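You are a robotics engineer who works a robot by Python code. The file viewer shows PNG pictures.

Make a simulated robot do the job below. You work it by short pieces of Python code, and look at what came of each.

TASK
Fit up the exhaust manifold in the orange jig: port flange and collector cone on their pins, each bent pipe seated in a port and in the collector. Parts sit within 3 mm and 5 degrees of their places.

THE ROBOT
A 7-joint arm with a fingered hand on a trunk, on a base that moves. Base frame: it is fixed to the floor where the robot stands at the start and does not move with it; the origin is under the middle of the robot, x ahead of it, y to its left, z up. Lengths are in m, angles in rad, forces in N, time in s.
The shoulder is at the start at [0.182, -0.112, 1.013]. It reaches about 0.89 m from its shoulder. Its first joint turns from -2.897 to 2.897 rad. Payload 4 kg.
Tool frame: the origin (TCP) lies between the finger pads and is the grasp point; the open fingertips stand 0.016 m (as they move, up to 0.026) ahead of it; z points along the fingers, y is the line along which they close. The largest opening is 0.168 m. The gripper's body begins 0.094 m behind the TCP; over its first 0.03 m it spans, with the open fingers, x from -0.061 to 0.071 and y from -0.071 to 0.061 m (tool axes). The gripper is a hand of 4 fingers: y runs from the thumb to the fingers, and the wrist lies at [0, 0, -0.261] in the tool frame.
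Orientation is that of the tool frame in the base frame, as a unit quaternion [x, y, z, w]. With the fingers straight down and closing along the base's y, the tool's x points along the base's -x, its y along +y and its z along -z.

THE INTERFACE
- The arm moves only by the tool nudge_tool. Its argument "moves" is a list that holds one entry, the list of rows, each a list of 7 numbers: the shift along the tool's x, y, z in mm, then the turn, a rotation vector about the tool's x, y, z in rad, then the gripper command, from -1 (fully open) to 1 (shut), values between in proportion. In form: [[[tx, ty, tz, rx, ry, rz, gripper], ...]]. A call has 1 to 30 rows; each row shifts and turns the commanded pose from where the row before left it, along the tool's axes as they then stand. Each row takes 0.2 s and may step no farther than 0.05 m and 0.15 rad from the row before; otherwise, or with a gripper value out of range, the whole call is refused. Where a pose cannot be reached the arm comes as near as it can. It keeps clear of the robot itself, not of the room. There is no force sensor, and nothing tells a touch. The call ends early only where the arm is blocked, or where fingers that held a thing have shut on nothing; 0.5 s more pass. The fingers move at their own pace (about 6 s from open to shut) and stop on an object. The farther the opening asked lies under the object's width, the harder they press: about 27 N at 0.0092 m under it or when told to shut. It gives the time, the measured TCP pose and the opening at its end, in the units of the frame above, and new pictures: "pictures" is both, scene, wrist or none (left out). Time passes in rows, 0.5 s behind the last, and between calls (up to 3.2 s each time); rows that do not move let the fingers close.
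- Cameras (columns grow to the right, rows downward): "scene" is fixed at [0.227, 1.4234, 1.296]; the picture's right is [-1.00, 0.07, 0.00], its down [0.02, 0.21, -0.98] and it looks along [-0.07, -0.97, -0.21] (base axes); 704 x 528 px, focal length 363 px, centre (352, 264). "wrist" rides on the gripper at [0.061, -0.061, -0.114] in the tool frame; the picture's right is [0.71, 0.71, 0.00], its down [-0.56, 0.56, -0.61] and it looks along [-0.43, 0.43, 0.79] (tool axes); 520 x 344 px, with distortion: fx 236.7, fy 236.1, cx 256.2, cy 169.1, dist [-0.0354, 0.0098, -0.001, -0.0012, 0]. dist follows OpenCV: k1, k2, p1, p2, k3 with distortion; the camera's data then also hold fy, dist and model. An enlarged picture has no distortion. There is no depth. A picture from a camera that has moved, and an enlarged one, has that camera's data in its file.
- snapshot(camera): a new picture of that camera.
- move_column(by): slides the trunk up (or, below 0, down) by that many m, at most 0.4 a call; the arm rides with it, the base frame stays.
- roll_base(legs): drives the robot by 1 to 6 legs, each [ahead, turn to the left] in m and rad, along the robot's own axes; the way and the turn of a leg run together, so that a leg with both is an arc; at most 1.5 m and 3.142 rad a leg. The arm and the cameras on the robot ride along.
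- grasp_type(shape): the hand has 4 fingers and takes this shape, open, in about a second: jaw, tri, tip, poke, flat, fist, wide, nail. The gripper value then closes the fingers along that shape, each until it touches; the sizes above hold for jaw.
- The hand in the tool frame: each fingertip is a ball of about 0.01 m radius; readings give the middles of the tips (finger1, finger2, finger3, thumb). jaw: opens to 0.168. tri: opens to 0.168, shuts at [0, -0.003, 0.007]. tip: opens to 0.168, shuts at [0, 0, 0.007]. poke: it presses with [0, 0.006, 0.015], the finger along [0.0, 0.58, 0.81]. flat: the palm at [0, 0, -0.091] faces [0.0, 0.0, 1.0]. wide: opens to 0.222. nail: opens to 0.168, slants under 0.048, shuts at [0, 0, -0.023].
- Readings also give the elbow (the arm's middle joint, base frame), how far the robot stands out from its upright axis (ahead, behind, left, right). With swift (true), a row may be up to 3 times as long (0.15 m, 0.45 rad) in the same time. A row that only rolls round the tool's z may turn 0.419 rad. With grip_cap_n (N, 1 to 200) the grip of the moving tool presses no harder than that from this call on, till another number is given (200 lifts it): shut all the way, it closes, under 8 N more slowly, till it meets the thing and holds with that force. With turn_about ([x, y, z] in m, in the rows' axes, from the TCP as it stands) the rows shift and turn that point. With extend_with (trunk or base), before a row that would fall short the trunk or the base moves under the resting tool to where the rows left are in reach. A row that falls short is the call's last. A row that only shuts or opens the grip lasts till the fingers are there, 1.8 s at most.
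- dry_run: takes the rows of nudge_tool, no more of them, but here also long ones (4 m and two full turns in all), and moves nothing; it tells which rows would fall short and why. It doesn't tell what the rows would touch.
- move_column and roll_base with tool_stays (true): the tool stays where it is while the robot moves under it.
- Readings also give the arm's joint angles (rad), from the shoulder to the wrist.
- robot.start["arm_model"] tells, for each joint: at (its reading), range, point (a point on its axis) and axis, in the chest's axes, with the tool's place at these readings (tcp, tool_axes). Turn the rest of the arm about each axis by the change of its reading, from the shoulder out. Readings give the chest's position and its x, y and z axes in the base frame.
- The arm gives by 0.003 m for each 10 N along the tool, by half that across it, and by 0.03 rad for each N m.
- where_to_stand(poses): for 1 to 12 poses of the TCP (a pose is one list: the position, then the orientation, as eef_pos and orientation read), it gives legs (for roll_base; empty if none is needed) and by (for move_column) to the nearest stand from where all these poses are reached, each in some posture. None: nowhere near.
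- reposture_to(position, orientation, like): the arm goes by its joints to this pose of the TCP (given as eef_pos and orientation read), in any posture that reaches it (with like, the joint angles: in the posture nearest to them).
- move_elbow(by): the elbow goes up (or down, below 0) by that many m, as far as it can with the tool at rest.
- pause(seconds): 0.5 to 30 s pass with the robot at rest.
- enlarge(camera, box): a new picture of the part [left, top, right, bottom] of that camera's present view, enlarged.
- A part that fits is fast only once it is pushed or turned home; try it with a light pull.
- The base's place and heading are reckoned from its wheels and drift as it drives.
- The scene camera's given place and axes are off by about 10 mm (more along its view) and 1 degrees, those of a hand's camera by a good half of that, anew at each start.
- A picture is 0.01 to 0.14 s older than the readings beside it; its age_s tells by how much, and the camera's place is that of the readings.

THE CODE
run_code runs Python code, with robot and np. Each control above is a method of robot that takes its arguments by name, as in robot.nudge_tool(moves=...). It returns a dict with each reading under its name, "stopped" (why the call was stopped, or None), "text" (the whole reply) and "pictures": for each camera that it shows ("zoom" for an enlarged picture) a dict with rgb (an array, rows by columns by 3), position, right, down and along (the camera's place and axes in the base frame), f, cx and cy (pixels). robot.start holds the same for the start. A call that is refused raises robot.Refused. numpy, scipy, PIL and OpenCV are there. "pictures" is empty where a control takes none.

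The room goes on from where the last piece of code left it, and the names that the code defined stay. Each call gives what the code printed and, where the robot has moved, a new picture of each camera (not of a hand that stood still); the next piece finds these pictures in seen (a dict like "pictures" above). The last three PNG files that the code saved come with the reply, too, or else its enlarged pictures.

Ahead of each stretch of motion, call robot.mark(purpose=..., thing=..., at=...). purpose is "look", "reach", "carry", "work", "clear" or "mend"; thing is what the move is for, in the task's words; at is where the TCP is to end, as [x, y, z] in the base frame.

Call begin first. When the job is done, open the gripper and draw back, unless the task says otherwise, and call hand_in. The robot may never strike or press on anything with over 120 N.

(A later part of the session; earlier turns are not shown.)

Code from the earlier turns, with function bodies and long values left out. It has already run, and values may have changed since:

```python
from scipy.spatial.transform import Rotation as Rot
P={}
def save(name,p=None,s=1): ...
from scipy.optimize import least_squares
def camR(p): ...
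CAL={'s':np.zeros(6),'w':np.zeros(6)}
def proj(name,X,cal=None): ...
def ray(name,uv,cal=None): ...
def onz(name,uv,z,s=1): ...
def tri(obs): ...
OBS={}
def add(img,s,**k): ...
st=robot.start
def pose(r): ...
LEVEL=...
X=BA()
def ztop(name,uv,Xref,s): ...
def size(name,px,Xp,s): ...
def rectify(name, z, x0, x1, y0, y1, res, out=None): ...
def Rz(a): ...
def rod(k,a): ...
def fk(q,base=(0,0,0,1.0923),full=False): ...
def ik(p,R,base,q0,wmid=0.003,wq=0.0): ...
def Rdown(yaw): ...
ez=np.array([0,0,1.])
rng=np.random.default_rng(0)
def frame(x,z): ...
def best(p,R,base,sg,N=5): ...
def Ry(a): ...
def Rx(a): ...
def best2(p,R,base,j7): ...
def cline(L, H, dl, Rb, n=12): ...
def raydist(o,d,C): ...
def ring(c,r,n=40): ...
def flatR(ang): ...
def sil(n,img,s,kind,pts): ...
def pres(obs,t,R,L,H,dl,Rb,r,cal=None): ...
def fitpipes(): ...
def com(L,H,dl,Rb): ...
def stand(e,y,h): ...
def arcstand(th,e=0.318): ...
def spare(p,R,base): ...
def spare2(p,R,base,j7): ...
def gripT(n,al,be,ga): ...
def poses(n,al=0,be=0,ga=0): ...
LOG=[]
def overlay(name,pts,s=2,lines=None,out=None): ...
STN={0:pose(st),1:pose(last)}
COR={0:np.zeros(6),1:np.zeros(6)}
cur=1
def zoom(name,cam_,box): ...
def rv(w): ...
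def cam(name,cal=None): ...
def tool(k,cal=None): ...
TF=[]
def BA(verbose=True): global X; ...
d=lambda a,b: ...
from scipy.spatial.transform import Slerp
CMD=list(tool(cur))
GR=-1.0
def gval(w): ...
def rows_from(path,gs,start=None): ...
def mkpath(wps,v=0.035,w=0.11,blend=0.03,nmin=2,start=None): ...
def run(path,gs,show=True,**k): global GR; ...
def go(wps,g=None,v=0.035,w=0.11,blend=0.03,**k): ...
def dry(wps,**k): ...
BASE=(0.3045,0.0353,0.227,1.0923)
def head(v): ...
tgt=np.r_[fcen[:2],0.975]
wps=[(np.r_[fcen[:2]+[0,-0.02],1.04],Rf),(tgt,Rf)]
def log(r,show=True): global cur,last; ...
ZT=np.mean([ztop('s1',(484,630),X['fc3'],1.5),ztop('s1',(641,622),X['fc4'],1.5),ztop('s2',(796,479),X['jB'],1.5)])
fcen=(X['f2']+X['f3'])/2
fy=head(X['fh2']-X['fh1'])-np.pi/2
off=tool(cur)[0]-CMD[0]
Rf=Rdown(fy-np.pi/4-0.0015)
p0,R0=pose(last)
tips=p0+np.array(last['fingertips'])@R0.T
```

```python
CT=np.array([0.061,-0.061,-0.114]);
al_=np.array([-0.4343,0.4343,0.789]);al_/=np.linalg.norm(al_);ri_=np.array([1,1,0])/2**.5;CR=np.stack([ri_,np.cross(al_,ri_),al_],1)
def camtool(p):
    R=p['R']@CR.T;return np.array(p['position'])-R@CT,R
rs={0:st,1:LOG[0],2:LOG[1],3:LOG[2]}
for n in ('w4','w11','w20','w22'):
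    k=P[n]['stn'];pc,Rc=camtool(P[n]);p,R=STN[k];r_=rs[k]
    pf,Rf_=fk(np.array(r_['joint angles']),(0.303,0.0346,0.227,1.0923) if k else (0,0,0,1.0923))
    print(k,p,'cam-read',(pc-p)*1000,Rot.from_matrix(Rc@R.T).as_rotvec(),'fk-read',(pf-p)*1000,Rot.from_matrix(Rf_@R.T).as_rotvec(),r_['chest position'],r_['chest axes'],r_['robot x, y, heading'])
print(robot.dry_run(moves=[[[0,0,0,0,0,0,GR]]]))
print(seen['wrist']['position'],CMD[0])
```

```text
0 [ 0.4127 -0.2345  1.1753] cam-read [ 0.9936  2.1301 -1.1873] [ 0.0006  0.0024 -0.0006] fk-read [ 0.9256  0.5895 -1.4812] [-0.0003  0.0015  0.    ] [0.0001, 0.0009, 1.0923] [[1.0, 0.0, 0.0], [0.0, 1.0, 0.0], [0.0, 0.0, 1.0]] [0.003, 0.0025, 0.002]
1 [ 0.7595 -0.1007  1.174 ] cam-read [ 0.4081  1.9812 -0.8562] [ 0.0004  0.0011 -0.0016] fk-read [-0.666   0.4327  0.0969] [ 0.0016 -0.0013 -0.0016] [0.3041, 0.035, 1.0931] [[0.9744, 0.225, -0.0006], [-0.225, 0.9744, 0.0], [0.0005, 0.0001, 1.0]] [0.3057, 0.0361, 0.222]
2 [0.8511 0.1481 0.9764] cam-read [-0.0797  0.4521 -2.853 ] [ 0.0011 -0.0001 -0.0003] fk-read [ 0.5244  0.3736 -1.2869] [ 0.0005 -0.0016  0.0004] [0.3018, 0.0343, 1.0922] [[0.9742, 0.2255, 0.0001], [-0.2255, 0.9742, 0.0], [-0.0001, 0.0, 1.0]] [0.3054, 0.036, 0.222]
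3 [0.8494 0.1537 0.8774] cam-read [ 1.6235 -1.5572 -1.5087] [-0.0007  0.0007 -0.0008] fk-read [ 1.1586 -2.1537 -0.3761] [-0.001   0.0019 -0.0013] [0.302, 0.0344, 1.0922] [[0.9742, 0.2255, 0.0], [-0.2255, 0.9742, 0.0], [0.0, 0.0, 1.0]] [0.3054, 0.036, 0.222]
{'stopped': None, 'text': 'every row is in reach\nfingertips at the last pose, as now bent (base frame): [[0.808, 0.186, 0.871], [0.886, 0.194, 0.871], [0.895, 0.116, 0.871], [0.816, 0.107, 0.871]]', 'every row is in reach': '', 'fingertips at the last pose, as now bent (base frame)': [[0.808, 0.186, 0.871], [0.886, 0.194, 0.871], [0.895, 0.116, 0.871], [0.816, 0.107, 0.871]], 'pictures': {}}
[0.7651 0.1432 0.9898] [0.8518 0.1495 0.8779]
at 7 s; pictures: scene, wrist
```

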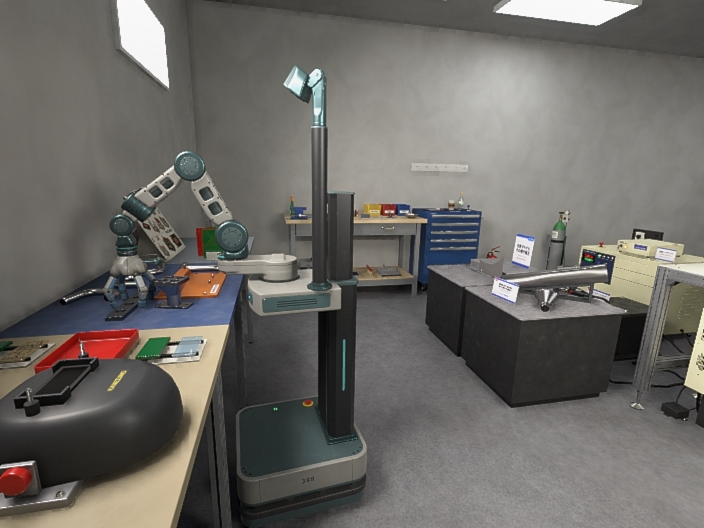

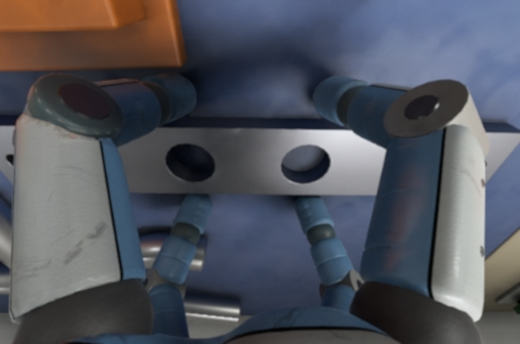

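```python
BASE=(0.303,0.0348,0.2274,1.0923)
def fuse(r,base=None):
    base=base or BASE
    z=1.0923+0.013-r['trunk travel left (down, up)'][1]
    pf,Rf=fk(np.array(r['joint angles']),base[:3]+(z,));p,R=pose(r)
    Rf=Rot.from_matrix(Rf).as_matrix()
    return pf+0.2*(p-pf),rv(0.25*Rot.from_matrix(R@Rf.T).as_rotvec())@Rf
for k in rs: STN[k]=fuse(rs[k],BASE if k else (0,0,0,1.0923))
def cam(name,cal=None):
    cal=cal or {**CAL,**COR}
    p=P[name];c=cal[name[0]]
    if name[0]=='w':
        t,Rt=tool(p['stn'],cal);o=t+Rt@CT;R=Rt@CR
    else: o,R=np.array(p['position']),p['R']
    return o+R@c[:3],R@rv(c[3:])
def log(r,show=True):
    global last,cur
    last=r;LOG.append({k:v for k,v in r.items() if k!='pictures'})
    cur+=1;STN[cur]=fuse(r);COR[cur]=np.zeros(6);LOG[-1]['stn']=cur
    if show: print(f"stn {cur} stopped {r['stopped']}",*[f'{k}={r.get(k)}' for k in ('t','eef_pos','orientation','width','fingertips','joint angles','chest position','trunk travel left (down, up)')])
    return r
def run(path,gs,show=True,**k):
    global GR
    r=robot.nudge_tool(moves=[rows_from(path,gs)],**k);CMD[:]=path[-1];GR=gs[-1];log(r,show)
    p,R=STN[cur];LOG[-1]['cmd']=(CMD[0].copy(),CMD[1].copy())
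    print('  fused-cmd',(p-CMD[0])*1000,Rot.from_matrix(R@CMD[1].T).as_rotvec(),'read-fused',(pose(r)[0]-p)*1000)
    if r['stopped']: print(r['text'])
    return r
def synccmd(apply=True):
    # the commanded pose, from dry runs (nothing moves)
    key='fingertips at the last pose, as now bent (base frame)';ft=np.array(last['fingertips']);A=[];B=[]
    for i in range(8):
        dlt=rng.uniform(-1,1,3)*(150 if i%2 else 3);w=rng.uniform(-1,1)*np.array([0,0,3.1])
        r=robot.dry_run(moves=[[[*map(float,dlt),*map(float,w),GR]]])
        if key in r: A+=list(ft@rv(w).T+dlt/1000);B+=list(r[key])
    A=np.array(A);B=np.array(B);R=Rot.align_vectors(B-B.mean(0),A-A.mean(0))[0].as_matrix();p=B.mean(0)-R@A.mean(0)
    print('  true cmd - mine',(p-CMD[0])*1000,Rot.from_matrix(R@CMD[1].T).as_rotvec(),'rms',np.std(A@R.T+p-B),len(A))
    if apply: CMD[:]=[p,R]
import inspect
SIGS=[.0005,.0005,.0005,.001,.001,.001]
def BA(verbose=True):
    global X
    names=list(OBS);ims=sorted({i for o in OBS.values() for i in o}|{t[0] for t in TF})
    ks=sorted({P[i]['stn'] for i in ims if i[0]=='w'}|{P[t[0]]['stn'] for t in TF})
    X0=[X[n] if n in X else (tri(list(OBS[n].items()))[0] if len(OBS[n])>1 else onz(*list(OBS[n].items())[0],0.9)) for n in names]
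    idx={i:[j for j,n in enumerate(names) if i in OBS[n]] for i in ims};uvs={i:np.array([OBS[names[j]][i] for j in idx[i]]) for i in ims}
    lv=[[names.index(n) for n in g] for g in LEVEL];m=12+6*len(ks)
    def un(x):
        cal={**COR,'s':x[:6],'w':x[6:12]}
        for j,k in enumerate(ks): cal[k]=x[12+6*j:18+6*j]
        return cal,x[m:].reshape(-1,3)
    def f(x):
        cal,XX=un(x)
        r=[x[:6]/[.012,.012,.022,.0175,.0175,.0175],x[6:12]/[.005,.005,.008,.01,.01,.01]]
        for k in ks: r.append(cal[k]/([.01,.01,.0005,.001,.001,.02] if k==0 else SIGS))
        for i in ims:
            if idx[i]:
                sg=np.array([1.5 if names[j][0] in 'jr' else 0.6 for j in idx[i]])[:,None]
                r.append(((proj(i,XX[idx[i]],cal)-uvs[i])/sg).ravel())
        for i,xt,uv,s in TF:
            p,R=tool(P[i]['stn'],cal);r.append((proj(i,p+R@xt,cal)-uv)/s)
        for g in lv: z=XX[g,2];r.append((z-z.mean())/0.0002)
        return np.concatenate(r)
    s=least_squares(f,np.r_[CAL['s'],CAL['w'],np.ravel([COR[k] for k in ks]),np.ravel(X0)],x_scale=0.01,max_nfev=15)
    cal,XX=un(s.x);CAL['s']=cal['s'];CAL['w']=cal['w']
    for k in ks: COR[k]=cal[k]
    sd=np.sqrt(np.diag(np.linalg.pinv(s.jac.T@s.jac)));X=dict(zip(names,XX))
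    if verbose:
        print('cost',s.cost,len(s.fun)-len(s.x),CAL,'\nsd',sd[:12],sd[m:m+3]);print({k:COR[k] for k in ks[-4:]})
        for i in ims:
            if idx[i]:
                e=np.linalg.norm(proj(i,XX[idx[i]])-uvs[i],axis=1)
                for j in np.where(e>1.5)[0]: print('  big',i,names[idx[i][j]],e[j])
add('w22',2,f2=(321,413),f3=(647.5,417.5),jC=(298,138),r3=(104,25))
# centre of an ellipse is not the centre's image: correct by back-projection
def ctr(img,uv,z,rad,s=2):
    uv=np.array(uv)/s;c=onz(img,uv,z);a=np.linspace(0,2*np.pi,73)
    q=proj(img,c+rad*np.c_[np.cos(a),np.sin(a),0*a]);return uv-((q.max(0)+q.min(0))/2-uv)
for n in ('f1','f2','f3','f4','c1','c2','c3','c4'):
    for i in OBS[n]: OBS[n][i]=ctr(i,OBS[n][i],X[n][2],0.015,1)
BA();synccmd()
ZT=np.mean([ztop('s1',(484,630),X['fc3'],1.5),ztop('s1',(641,622),X['fc4'],1.5),ztop('s2',(796,479),X['jB'],1.5)])
fcen=(X['f2']+X['f3'])/2;fy=head(X['fh2']-X['fh1'])-np.pi/2;print(ZT,fcen,fy,tool(cur),head(tool(cur)[1][:,1])-np.pi/4)
```

```text
cost 37.25716993959067 156 {'s': array([ 0.0189, -0.0013,  0.0213, -0.0133,  0.0141, -0.0159]), 'w': array([ 0.0005, -0.0018,  0.0029, -0.0089,  0.0061, -0.0098])} 
sd [0.0038 0.0015 0.003  0.0008 0.0025 0.0013 0.0008 0.0005 0.0006 0.0013 0.0018 0.0023] [0.0013 0.0015 0.0008]
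{0: array([ 0.005 ,  0.0026,  0.    , -0.    ,  0.0003,  0.0104]), 1: array([ 0.0001,  0.0002, -0.0002,  0.0004,  0.    , -0.0002]), 2: array([-0.0004, -0.0002, -0.0001, -0.0003,  0.0002, -0.0002]), 3: array([ 0.0003,  0.    ,  0.0003, -0.    ,  0.    ,  0.0002])}
  big s2 jB 1.8146808839390682
  true cmd - mine [-0.6213  1.5273  0.4834] [-0.0005 -0.0011  0.002 ] rms 0.00041827861234662014 32
0.8596655912007255 [0.8527 0.1491 0.8735] 0.10489132692017389 (array([0.8506, 0.1523, 0.8774]), array([[-0.7779,  0.6283,  0.0004],
       [ 0.6283,  0.7779, -0.0014],
       [-0.0012, -0.0008, -1.    ]])) 0.10597219743633413
at 7 s; pictures: scene, wrist
```

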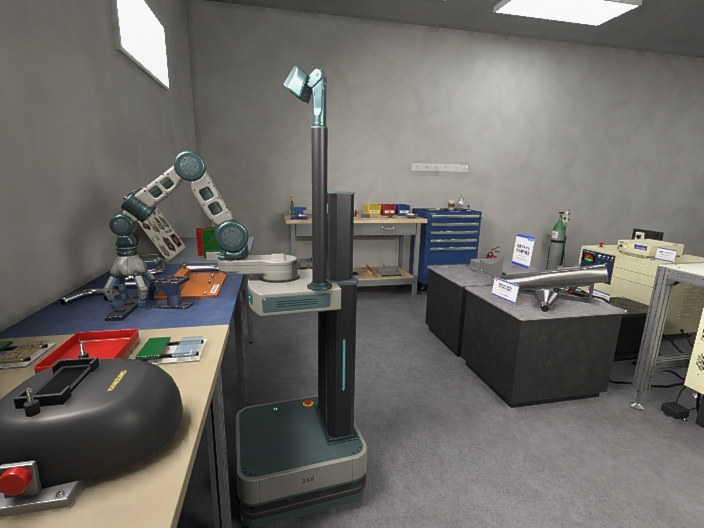

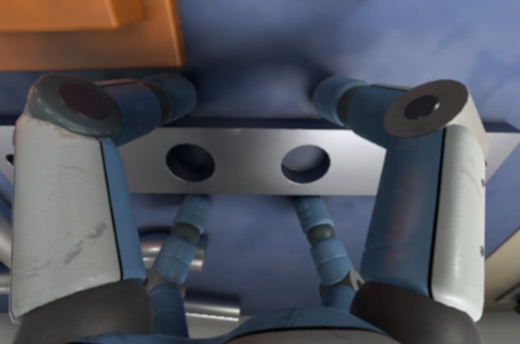

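```python
ZT=0.860
p,R=tool(cur);tg=(CMD[0]+np.r_[(fcen-p)[:2],0.0003],CMD[1])
run([tg,tg],[GR,1.0])
zoom('w23','wrist',[110,20,410,260]);overlay('w23',X)
zoom('w24','wrist',[0,0,520,344]);overlay('w24',X)
```

```text
stn 4 stopped None t=8.5 eef_pos=[0.8521, 0.1509, 0.8779] orientation=[0.333, 0.943, 0.0, 0.0] width=0.0736 fingertips=[[0.0456, 0.0008, 0.0059], [0.0002, 0.0424, 0.0054], [-0.043, -0.001, 0.0058], [-0.0001, -0.0448, 0.0053]] joint angles=[0.131, -0.157, 0.335, 2.084, 0.0, 0.724, -0.639] chest position=[0.3019, 0.0344, 1.0921] trunk travel left (down, up)=[-0.577, 0.013]
  fused-cmd [-1.1348  1.3071 -1.9331] [0.0002 0.0021 0.0005] read-fused [-0.0388  1.8043  1.1794]
at 9 s; pictures: scene, wrist, w23.png, w24.png
```

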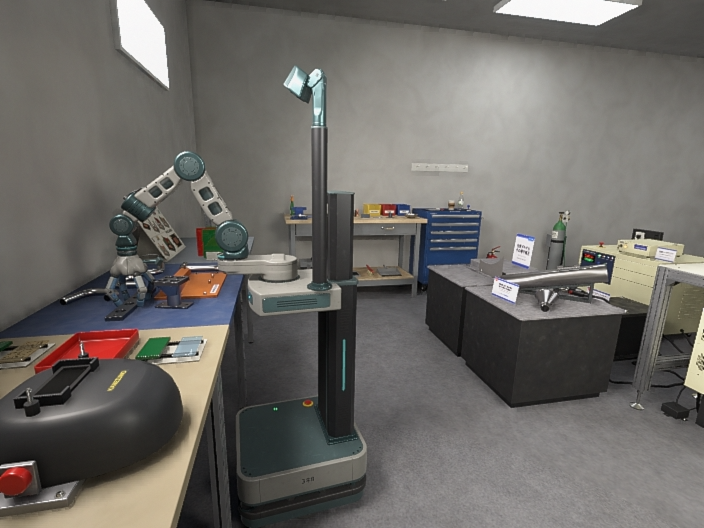

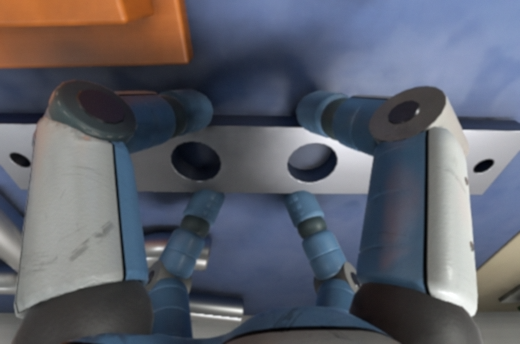

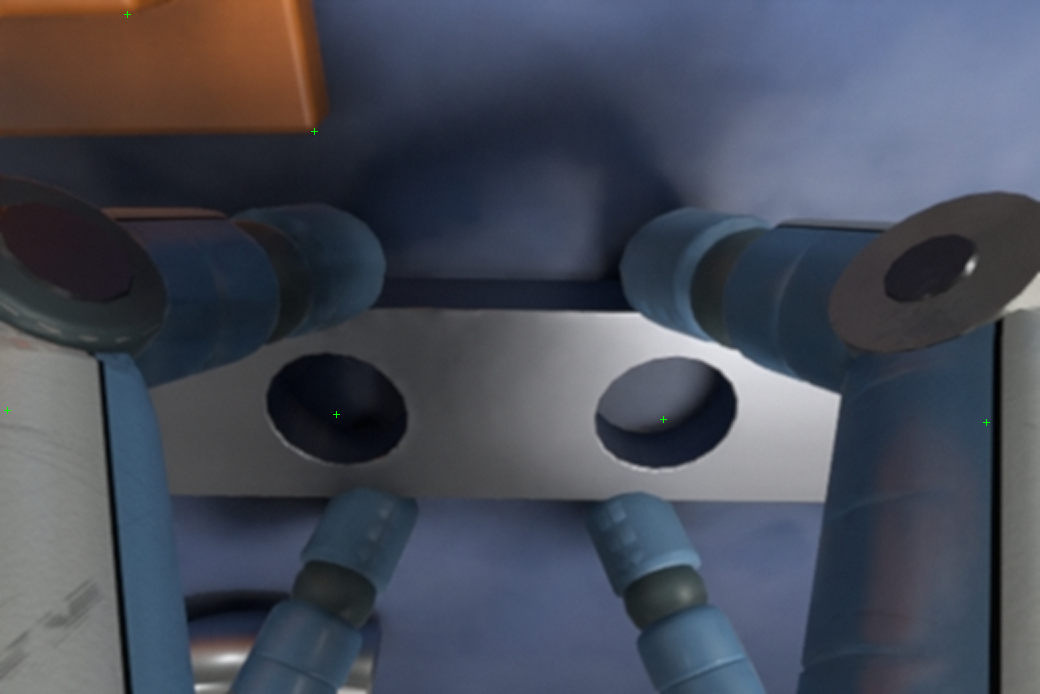

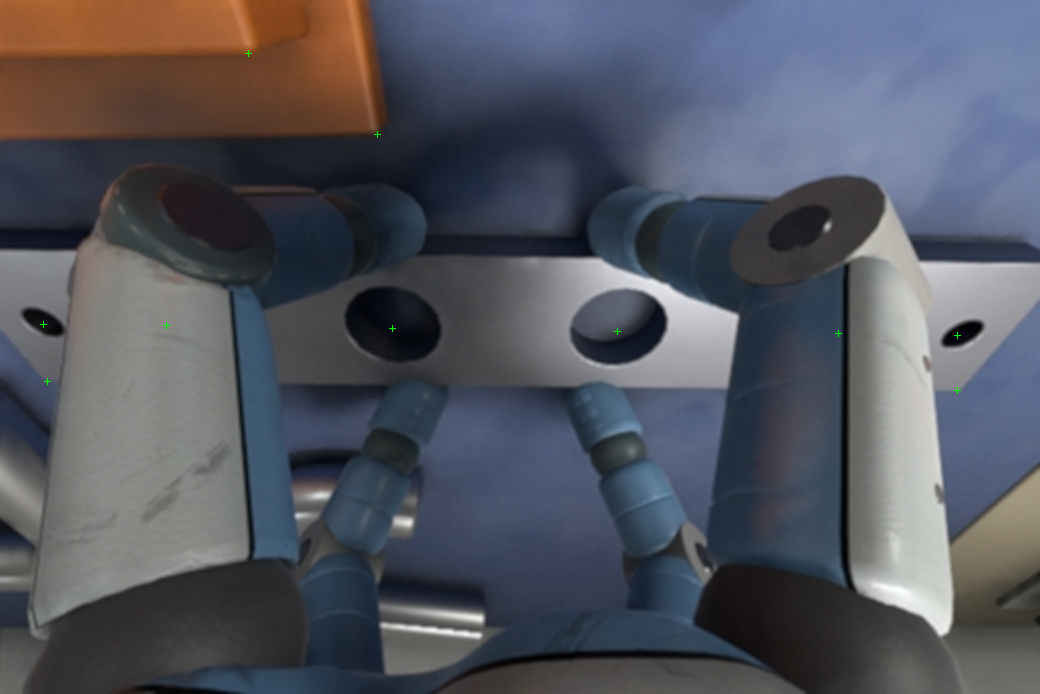

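```python
jc=(X['fp1']+X['fp2'])/2
robot.mark(purpose='carry',thing='port flange',at=[float(jc[0]),float(jc[1]),0.917])
go([(CMD[0]+[0,0,0.016],CMD[1])],v=0.006)
zoom('w25','wrist',[0,0,520,344]);save('w25',s=2)
zoom('s25','scene',[95,260,185,328]);save('s25',s=1.5)
```

```text
stn 5 stopped None t=9.8 eef_pos=[0.8541, 0.1467, 0.8942] orientation=[0.333, 0.943, 0.0, 0.0] width=0.0736 fingertips=[[0.0456, 0.0008, 0.0059], [0.0002, 0.0424, 0.0054], [-0.043, -0.001, 0.0058], [-0.0001, -0.0448, 0.0053]] joint angles=[0.134, -0.157, 0.288, 2.072, 0.002, 0.78, -0.644] chest position=[0.3036, 0.0363, 1.0927] trunk travel left (down, up)=[-0.577, 0.013]
  fused-cmd [-0.0394 -1.0232  0.1089] [-0.0003 -0.0003  0.001 ] read-fused [ 0.8658 -0.0655 -0.5626]
at 10 s; pictures: scene, wrist, w25.png, s25.png
```

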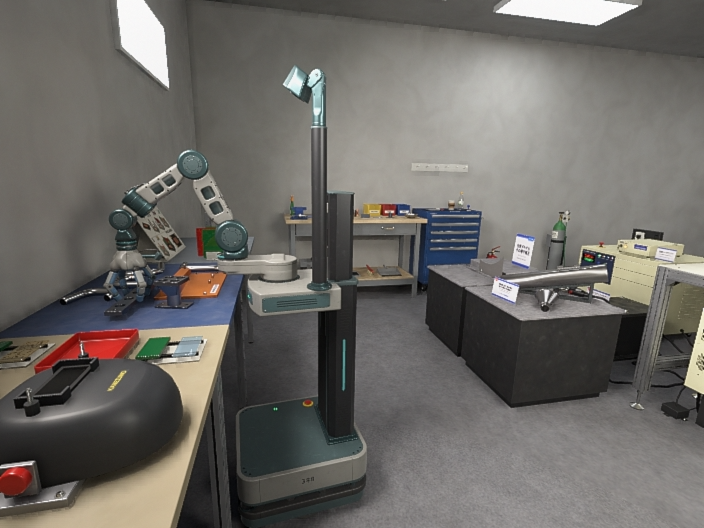

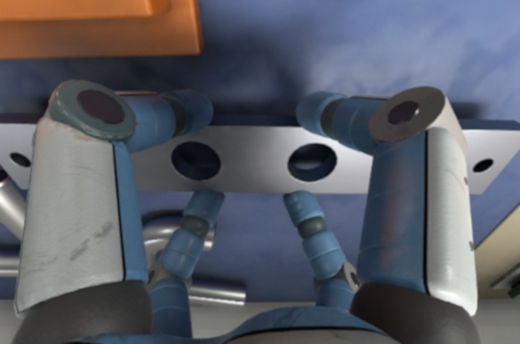

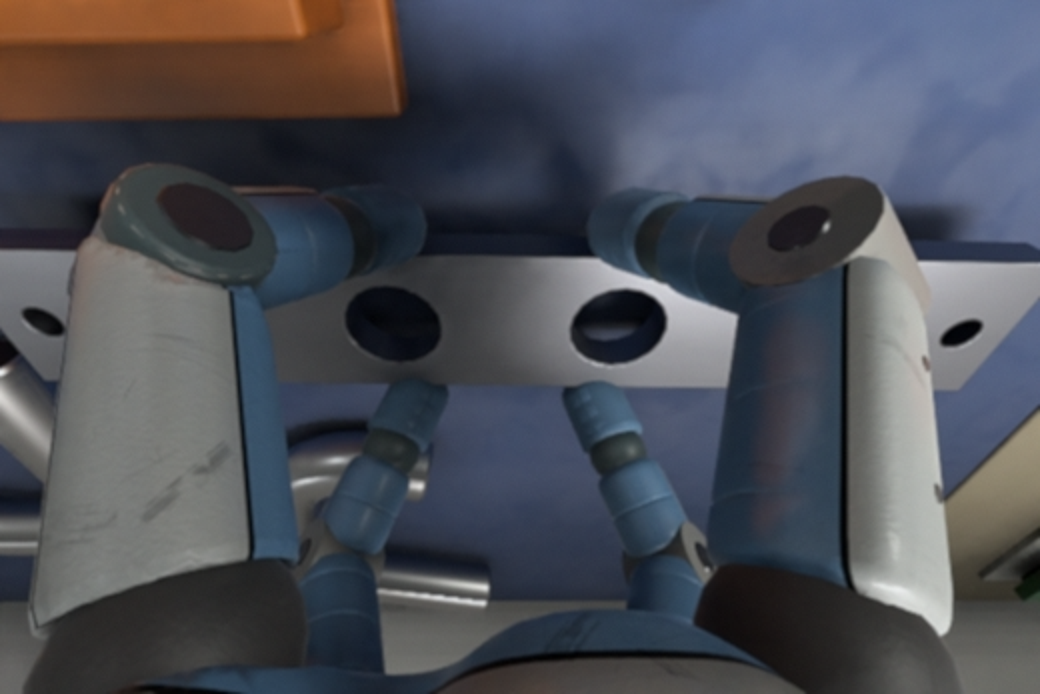

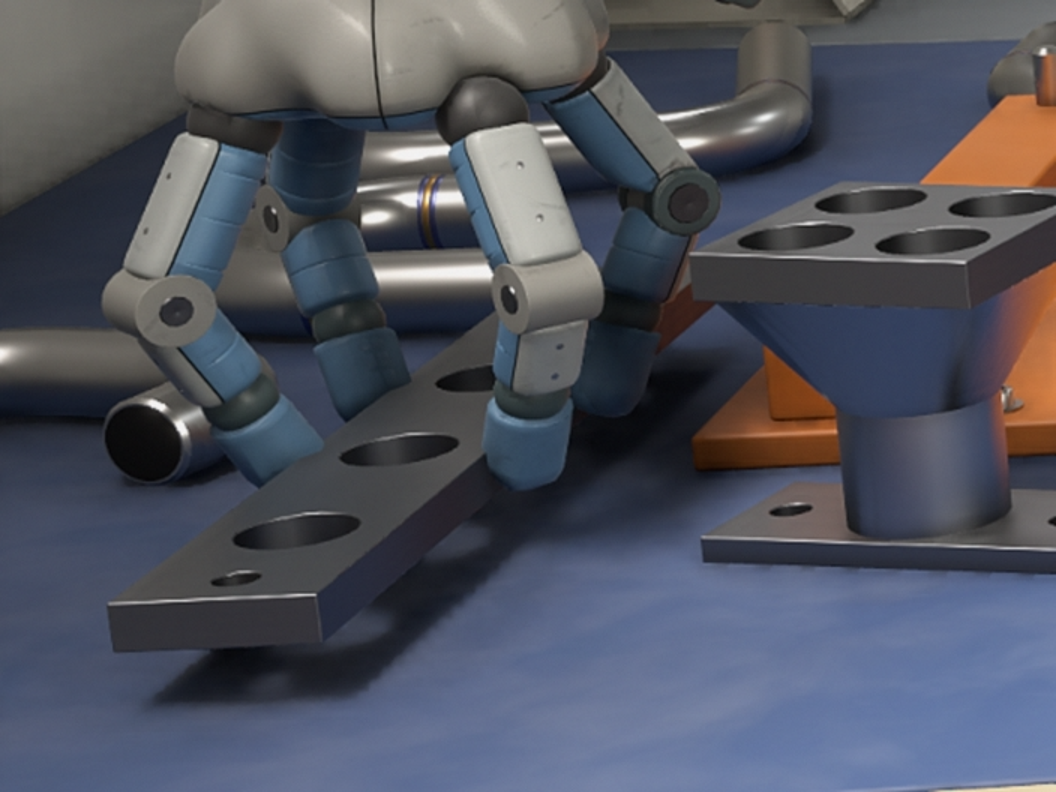

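```python
jy=head(X['fp2']-X['fp1'])-np.pi/2;ex=np.array([np.cos(jy),np.sin(jy),0]);ey=np.cross(ez,ex)
Rj=Rdown(jy-np.pi/4)
mid=np.r_[(jc+ex*0.045+ey*0.005)[:2],0.965]
go([(np.r_[CMD[0][:2]+[0,-0.01],0.96],CMD[1]),(mid,Rj)],v=0.028)
zoom('w30','wrist',[0,0,520,344]);overlay('w30',X)
def zat(name,cam_,Xp,half=43,ref=None):
    if cam_=='wrist':
        P['wtmp']=dict(stn=cur,f=236.5,cx=256.2,cy=169.1);u,v=proj('wtmp',Xp);x,y=(u-256.2)/236.5,(v-169.1)/236.5;r2=x*x+y*y;k=1-.0354*r2+.0098*r2*r2;u,v=256.2+236.5*x*k,169.1+236.5*y*k;W,H=520,344
    else:
        P['stmp']={**P['s0'],'f':362.8,'cx':352,'cy':264};u,v=proj('stmp',Xp);W,H=704,528
    hv=half*H/W;u=np.clip(u,half,W-half);v=np.clip(v,hv,H-hv)
    return zoom(name,cam_,[round(u-half),round(v-hv),round(u+half),round(v+hv)])
zat('w31','wrist',X['fp1'],60);zat('w32','wrist',X['fp2'],60);overlay('w31',X);overlay('w32',X)
print(proj('w31',X['fp1'])*2,proj('w32',X['fp2'])*2)
```

```text
stn 6 stopped None t=12.6 eef_pos=[0.8286, -0.0507, 0.9656] orientation=[0.322, 0.947, 0.002, -0.001] width=0.0735 fingertips=[[0.0456, 0.0008, 0.0059], [0.0002, 0.0424, 0.0054], [-0.043, -0.001, 0.0058], [-0.0001, -0.0448, 0.0053]] joint angles=[0.492, -0.082, 0.063, 2.084, -0.009, 0.995, -1.091] chest position=[0.3034, 0.0359, 1.0927] trunk travel left (down, up)=[-0.577, 0.013]
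  fused-cmd [1.5534 0.2124 0.2804] [ 0.0047 -0.0002  0.001 ] read-fused [-0.2456 -0.7444  0.3196]
[156.6018 341.0202] [604.2992 346.2921]
at 13 s; pictures: scene, wrist, w30.png, w31.png, w32.png
```

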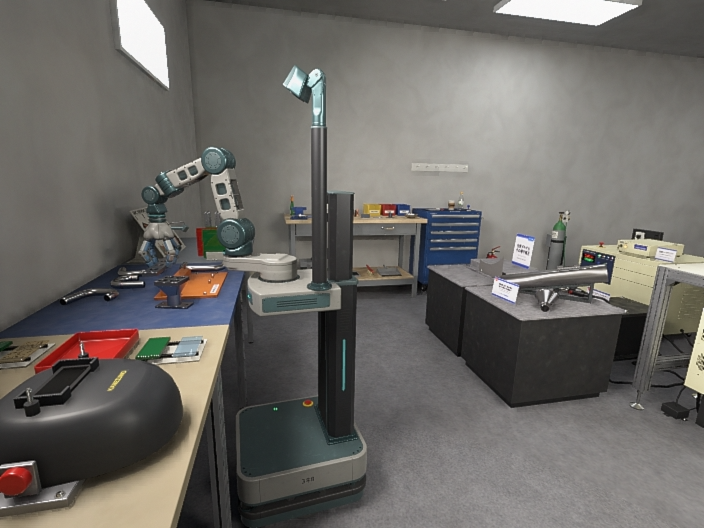

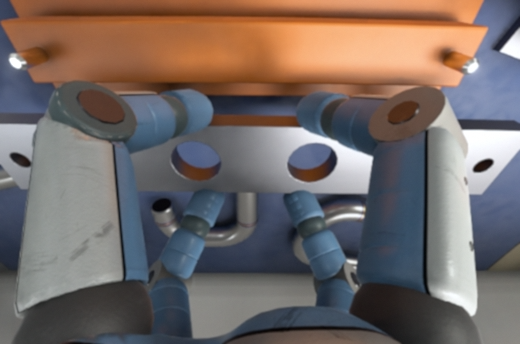

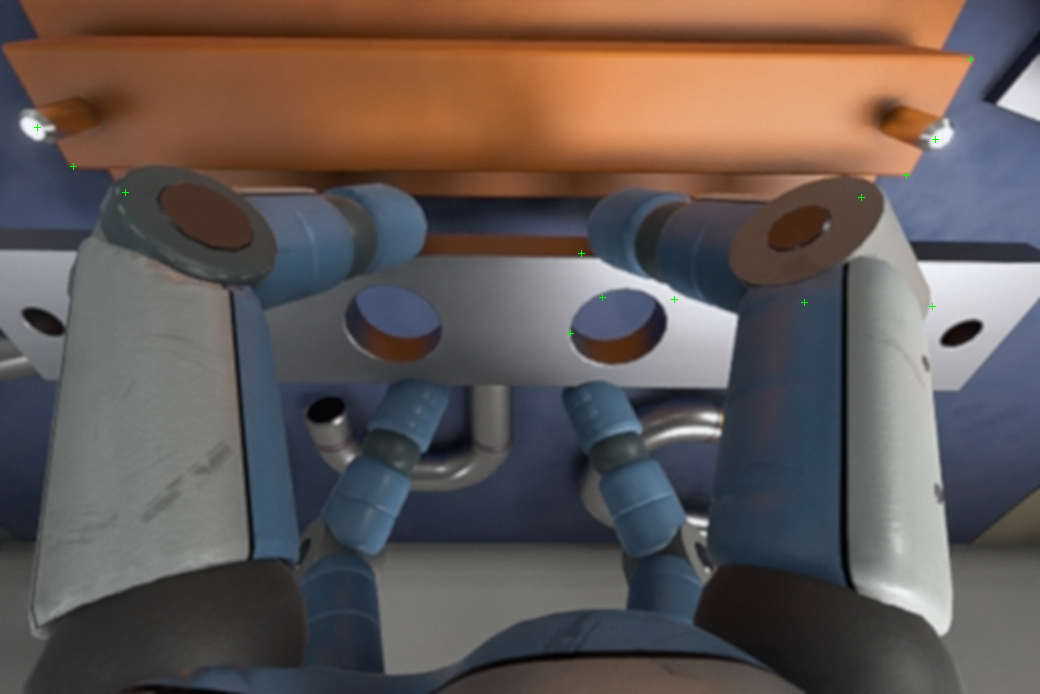

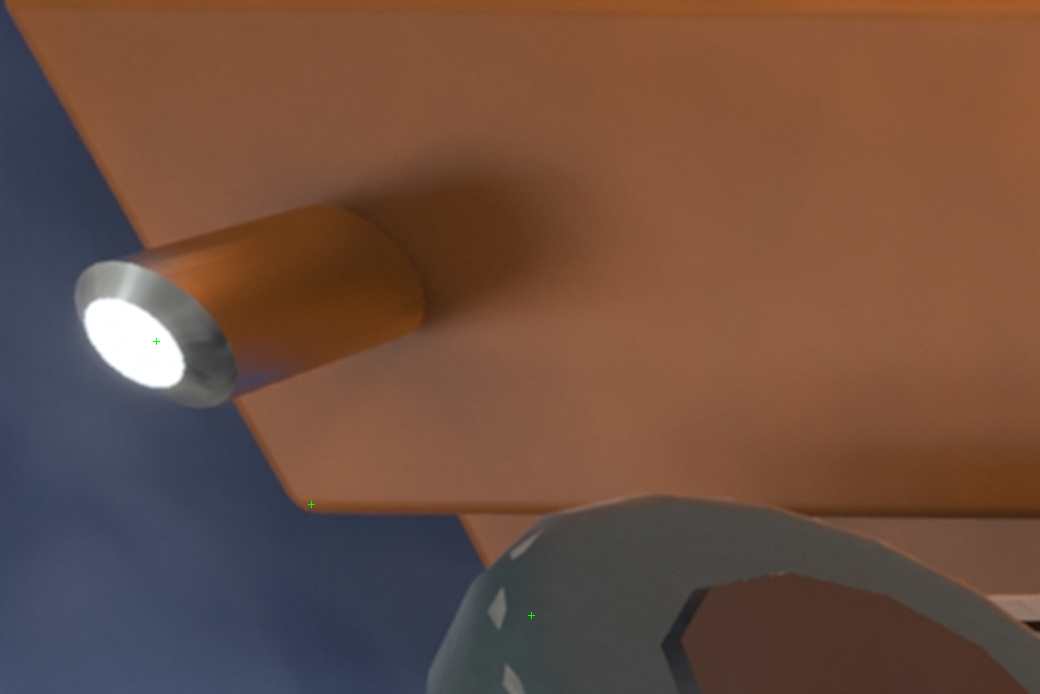

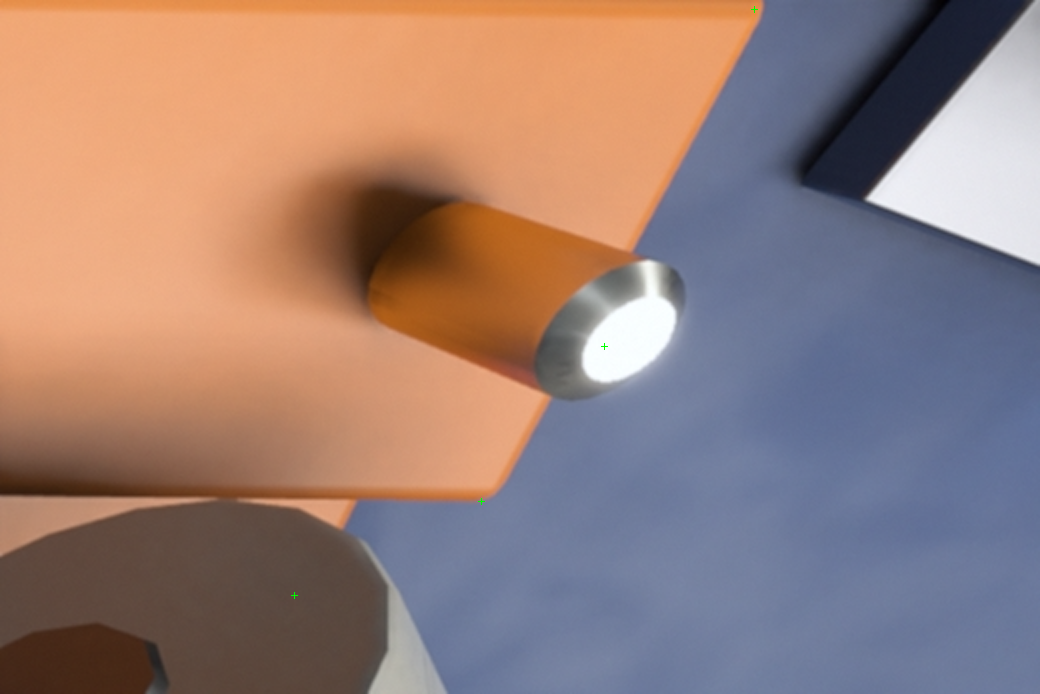

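```python
add('w31',2,fp1=(134.5,343));add('w32',2,fp2=(629,339.5))
BA()
print(X['fp1'],X['fp2'],d('fp1','fp2'),d('fh1','fh2'),d('f2','f3'),d('f1','f4')/3,X['r3'])
zoom('w33','wrist',[0,115,110,200]);zoom('w34','wrist',[410,115,520,205]);zoom('w35','wrist',[160,100,345,215])
for n in ('w33','w34','w35'): save(n,s=2)
```

```text
cost 40.56149307646231 160 {'s': array([ 0.0181, -0.0012,  0.0227, -0.013 ,  0.0142, -0.0159]), 'w': array([ 0.0007, -0.0021,  0.0035, -0.0097,  0.0062, -0.0092])} 
sd [0.0035 0.0015 0.0028 0.0008 0.0023 0.0013 0.0007 0.0005 0.0005 0.0013 0.0017 0.0021] [0.0012 0.0014 0.0007]
{1: array([ 0.0001,  0.0002, -0.    ,  0.0004,  0.0001,  0.0003]), 2: array([-0.0005, -0.0002, -0.    , -0.0003,  0.0003, -0.0002]), 3: array([ 0.0004, -0.    ,  0.0006, -0.    ,  0.    ,  0.0002]), 6: array([ 0.0001,  0.    , -0.0007,  0.0002, -0.0001, -0.0005])}
  big s2 jB 1.8615580646995127
  big s2 jC 1.5506707439010061
  big w11 r3 1.5076257648655618
[ 0.8016 -0.2021  0.9215] [0.7644 0.0808 0.9216] 0.28538502014078143 0.28530043488015244 0.06991292155967872 0.06983694525810966 [0.7817 0.0994 0.8996]
at 13 s; pictures: w33.png, w34.png, w35.png
```

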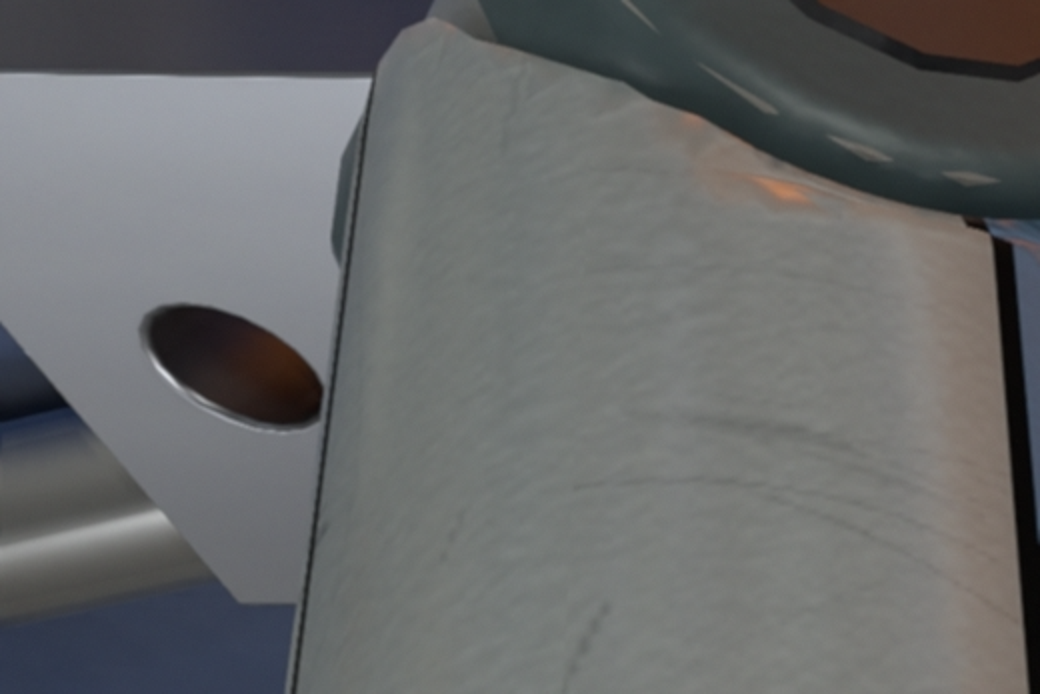

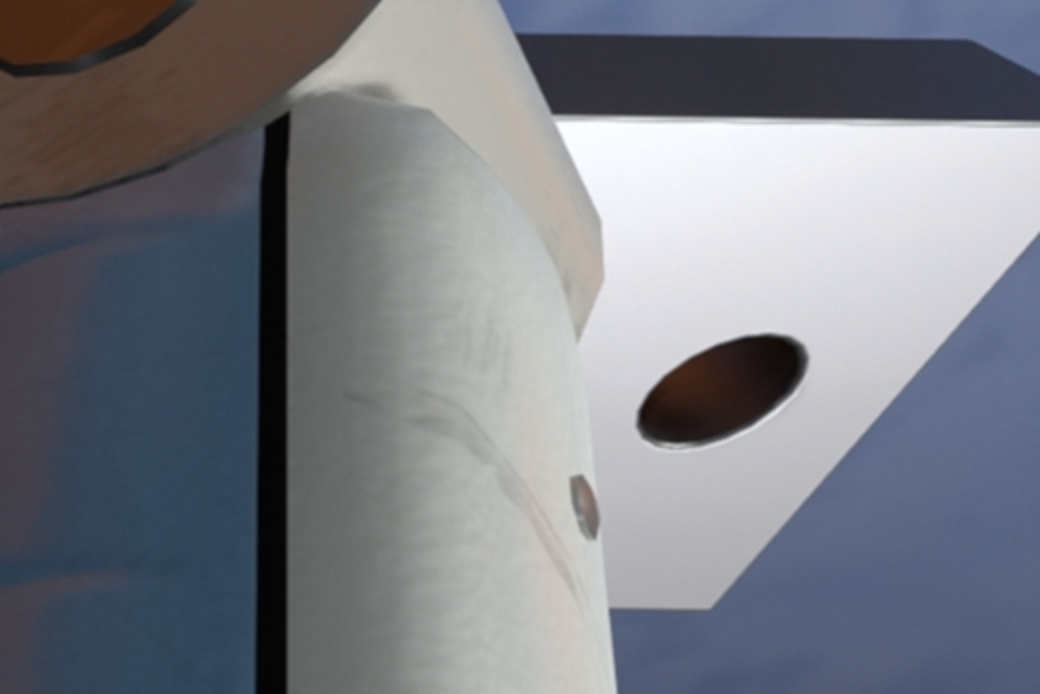

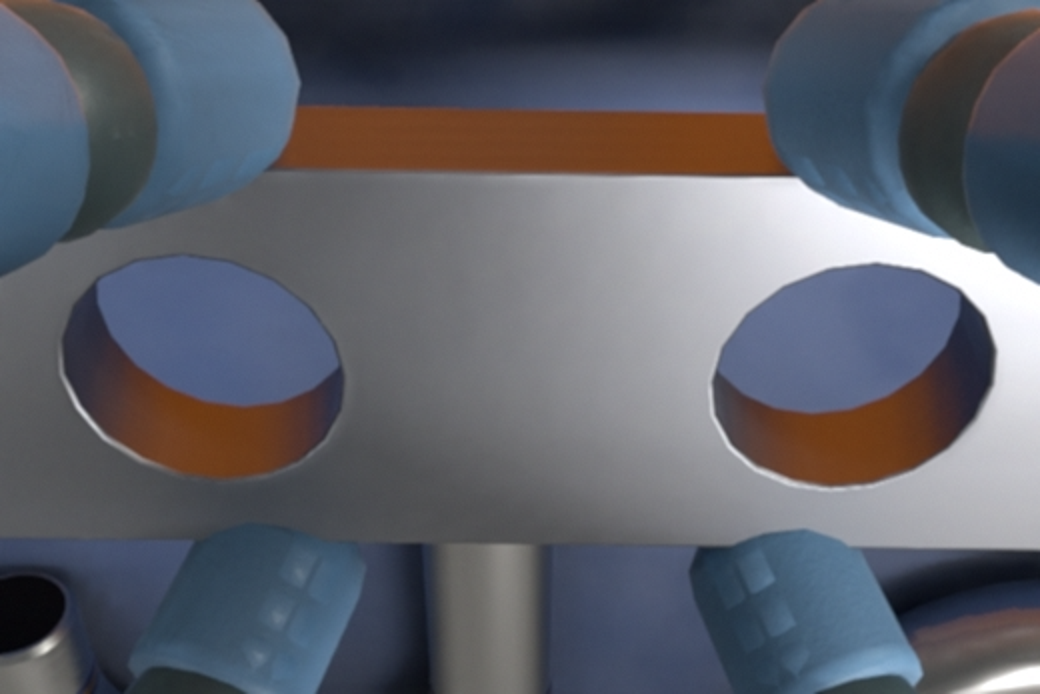

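```python
def circ(c,rad,n=72):
    a=np.linspace(0,2*np.pi,n+1);return np.asarray(c)+rad*np.c_[np.cos(a),np.sin(a),0*a]
def pnp(obs,t0,R0,srot=0.02):
    # obs: (img, model point, radius, uv)
    def f(x):
        R=rv(x[3:])@R0;t=t0+x[:3];r=[x[3:]/srot]
        for i,m,rad,uv in obs:
            q=proj(i,circ(m,rad)@R.T+t);r.append(((q.max(0)+q.min(0))/2-uv)/0.6)
        return np.concatenate(r)
    s=least_squares(f,np.zeros(6),x_scale=0.01);print('pnp',s.x,s.fun[3:]*0.6);return t0+s.x[:3],rv(s.x[3:])@R0
hp=(d('fp1','fp2')+d('fh1','fh2'))/4;A2=lambda *a:np.array(a)/2
obs=[('w33',(0,-hp,0),.0066,A2(234,367)),('w34',(0,hp,0),.0066,A2(723,392)),('w35',(0,-.03493,0),.015,A2(202,368)),('w35',(0,.03493,0),.015,A2(854,376.5)),
     ('w33',(.0246,-.1573,0),0,A2(239,603)),('w34',(.0246,.1573,0),0,A2(711,609))]
p,R=tool(cur)
t_,R_=pnp(obs,p-[0,0,0.004],Rz(jy))
HT=(R.T@(t_-p),R.T@R_);print(HT)
print('port dia',np.linalg.norm(onz('w35',(59,358),t_[2],2)-onz('w35',(345,378),t_[2],2)))
def tool_for(t,R): Rt=R@HT[1].T;return t-Rt@HT[0],Rt
jc=(X['fp1']+X['fp2'])/2;jy=head(X['fp2']-X['fp1'])-np.pi/2;ex=np.array([np.cos(jy),np.sin(jy),0]);ey=np.cross(ez,ex)
tg=tool_for(jc+[0,0,0.014+0.004],Rz(jy));print(tg)
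go([(tg[0]+ex*0.008+[0,0,0.015],tg[1]),tg],v=0.015,blend=0.01)
p,R=tool(cur);t_=p+R@HT[0];R_=R@HT[1]
print([(t_+R_@[0,s*hp,-0.014]-X[n])*1000 for s,n in((-1,'fp1'),(1,'fp2'))])
zat('s33','scene',X['fp2']+[0,0,0.02],40);overlay('s33',{'a':X['fp2'],'b':X['fp1']},s=1.5,lines=[circ((0,hp,0),.0066)@R_.T+t_,circ((0,.1048,0),.015)@R_.T+t_])
zoom('w36','wrist',[0,0,520,344]);overlay('w36',X)
```

```text
pnp [-0.0001  0.0003  0.0004  0.0055  0.0016 -0.0032] [-0.7116 -0.2853 -0.007  -0.4064  0.2571 -0.1204 -0.0364 -0.2241  0.7428  0.4104 -0.1277  0.6385]
(array([0.0002, 0.0002, 0.0036]), array([[-0.7096,  0.7046, -0.0019],
       [ 0.7046,  0.7096,  0.0007],
       [ 0.0019, -0.0008, -1.    ]]))
port dia 0.030223201401717113
(array([ 0.7831, -0.061 ,  0.9431]), array([[-0.7952,  0.6063,  0.002 ],
       [ 0.6063,  0.7952, -0.0006],
       [-0.0019,  0.0007, -1.    ]]))
stn 7 stopped None t=14.1 eef_pos=[0.7815, -0.0615, 0.9412] orientation=[0.322, 0.947, 0.002, -0.001] width=0.0734 fingertips=[[0.0456, 0.0008, 0.0059], [0.0002, 0.0424, 0.0054], [-0.043, -0.001, 0.0058], [-0.0001, -0.0458, 0.0058]] joint angles=[0.538, -0.082, -0.044, 2.299, -0.007, 0.887, -1.136] chest position=[0.3034, 0.0358, 1.0928] trunk travel left (down, up)=[-0.577, 0.013]
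  fused-cmd [-1.2701 -0.6717 -1.256 ] [ 0.0049  0.0017 -0.006 ] read-fused [-0.2956  0.1328 -0.6765]
[array([-2.1532, -0.6709,  2.0614]), array([-0.4424, -0.4981,  3.4303])]
at 14 s; pictures: scene, wrist, s33.png, w36.png
```

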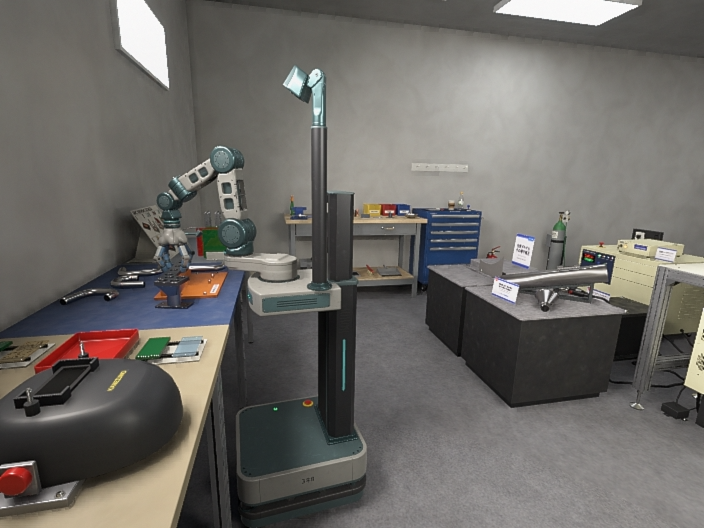

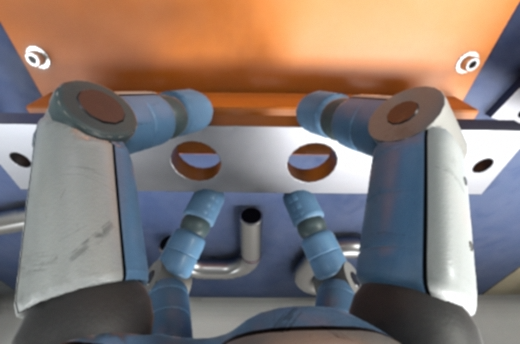

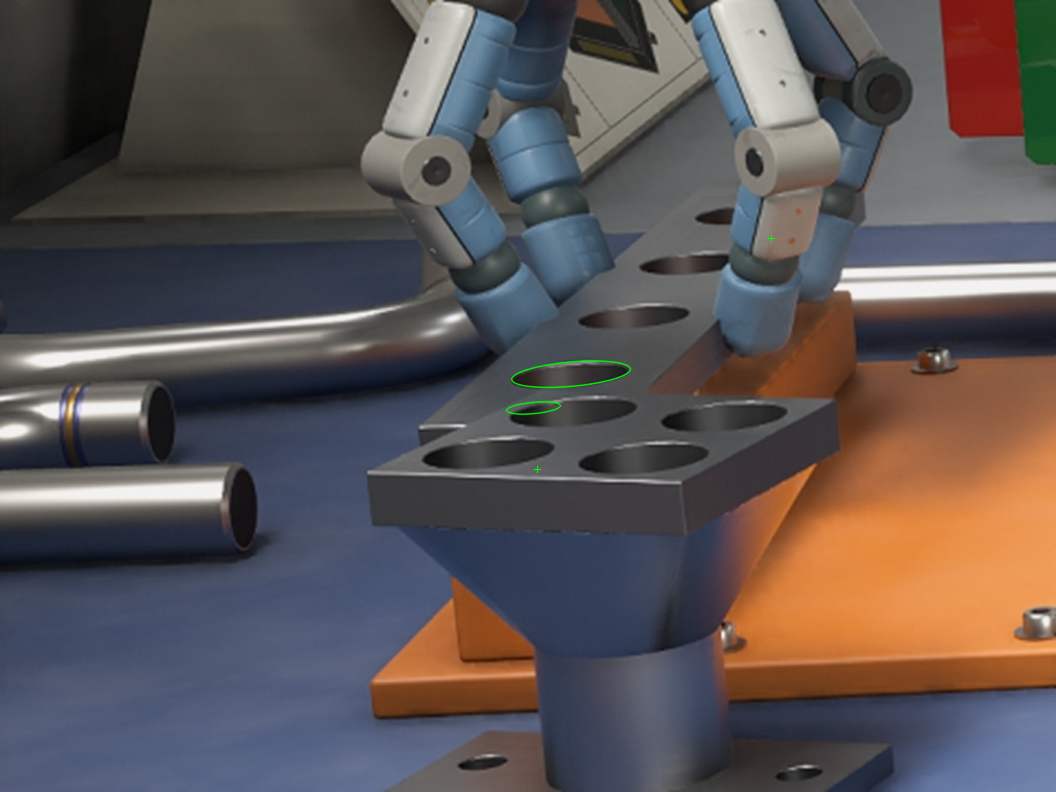

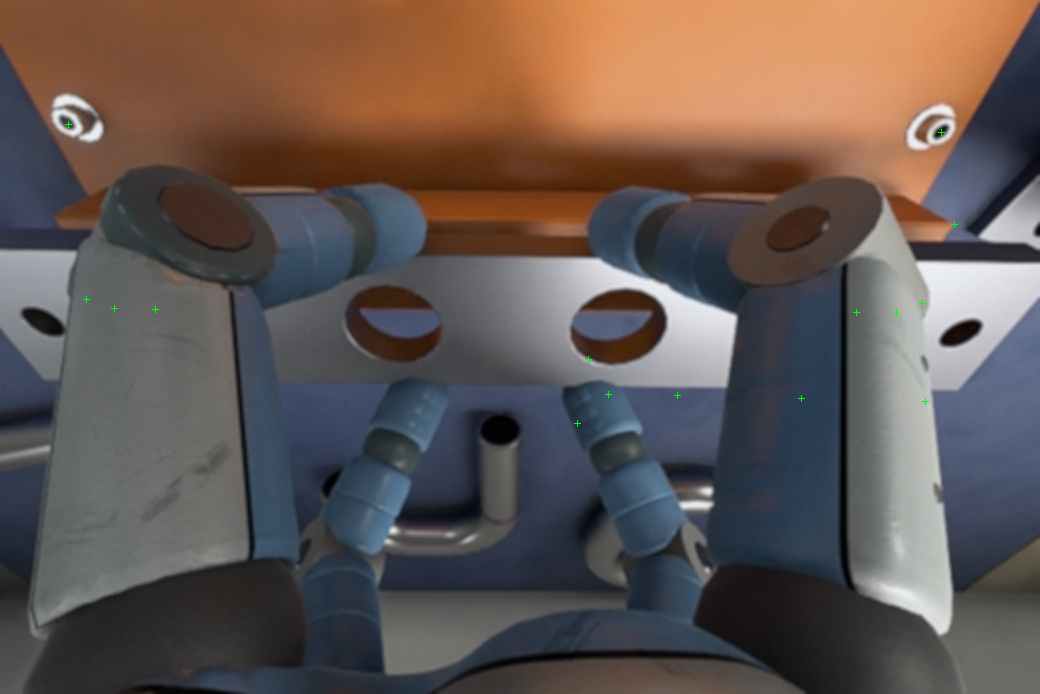

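```python
def corrected(tg,gain=1.0):
    p,R=tool(cur);e=Rot.from_matrix(CMD[1]@R.T).as_rotvec()
    return tg[0]+gain*(CMD[0]-p),rv(gain*e)@tg[1]
ZR=0.900
t1=corrected(tool_for(jc+[0,0,0.014+0.001],Rz(jy)),0.7)
t2=corrected(tool_for(np.r_[jc[:2],ZR+0.014-0.0007],Rz(jy)),0.7)
go([t1,t2],v=0.004,blend=0.001)
p,R=tool(cur);t_=p+R@HT[0];R_=R@HT[1];print(t_)
zoom('w37','wrist',[0,0,520,344]);overlay('w37',X)
zat('s37','scene',X['fp2']+[0,0,0.02],40);save('s37',s=1.5)
```

```text
stn 8 stopped None t=16.3 eef_pos=[0.7839, -0.0607, 0.9159] orientation=[0.319, 0.948, -0.001, 0.0] width=0.0734 fingertips=[[0.0456, 0.0008, 0.0059], [0.0002, 0.0424, 0.0054], [-0.043, -0.001, 0.0058], [-0.0001, -0.0458, 0.0058]] joint angles=[0.531, -0.087, 0.021, 2.328, 0.003, 0.792, -1.14] chest position=[0.3031, 0.0358, 1.0928] trunk travel left (down, up)=[-0.577, 0.013]
  fused-cmd [ 0.2022  0.1856 -0.5163] [ 0.0018  0.0032 -0.0023] read-fused [-0.2569 -0.3947 -1.3712]
[ 0.7841 -0.06    0.9137]
at 16 s; pictures: scene, wrist, w37.png, s37.png
```

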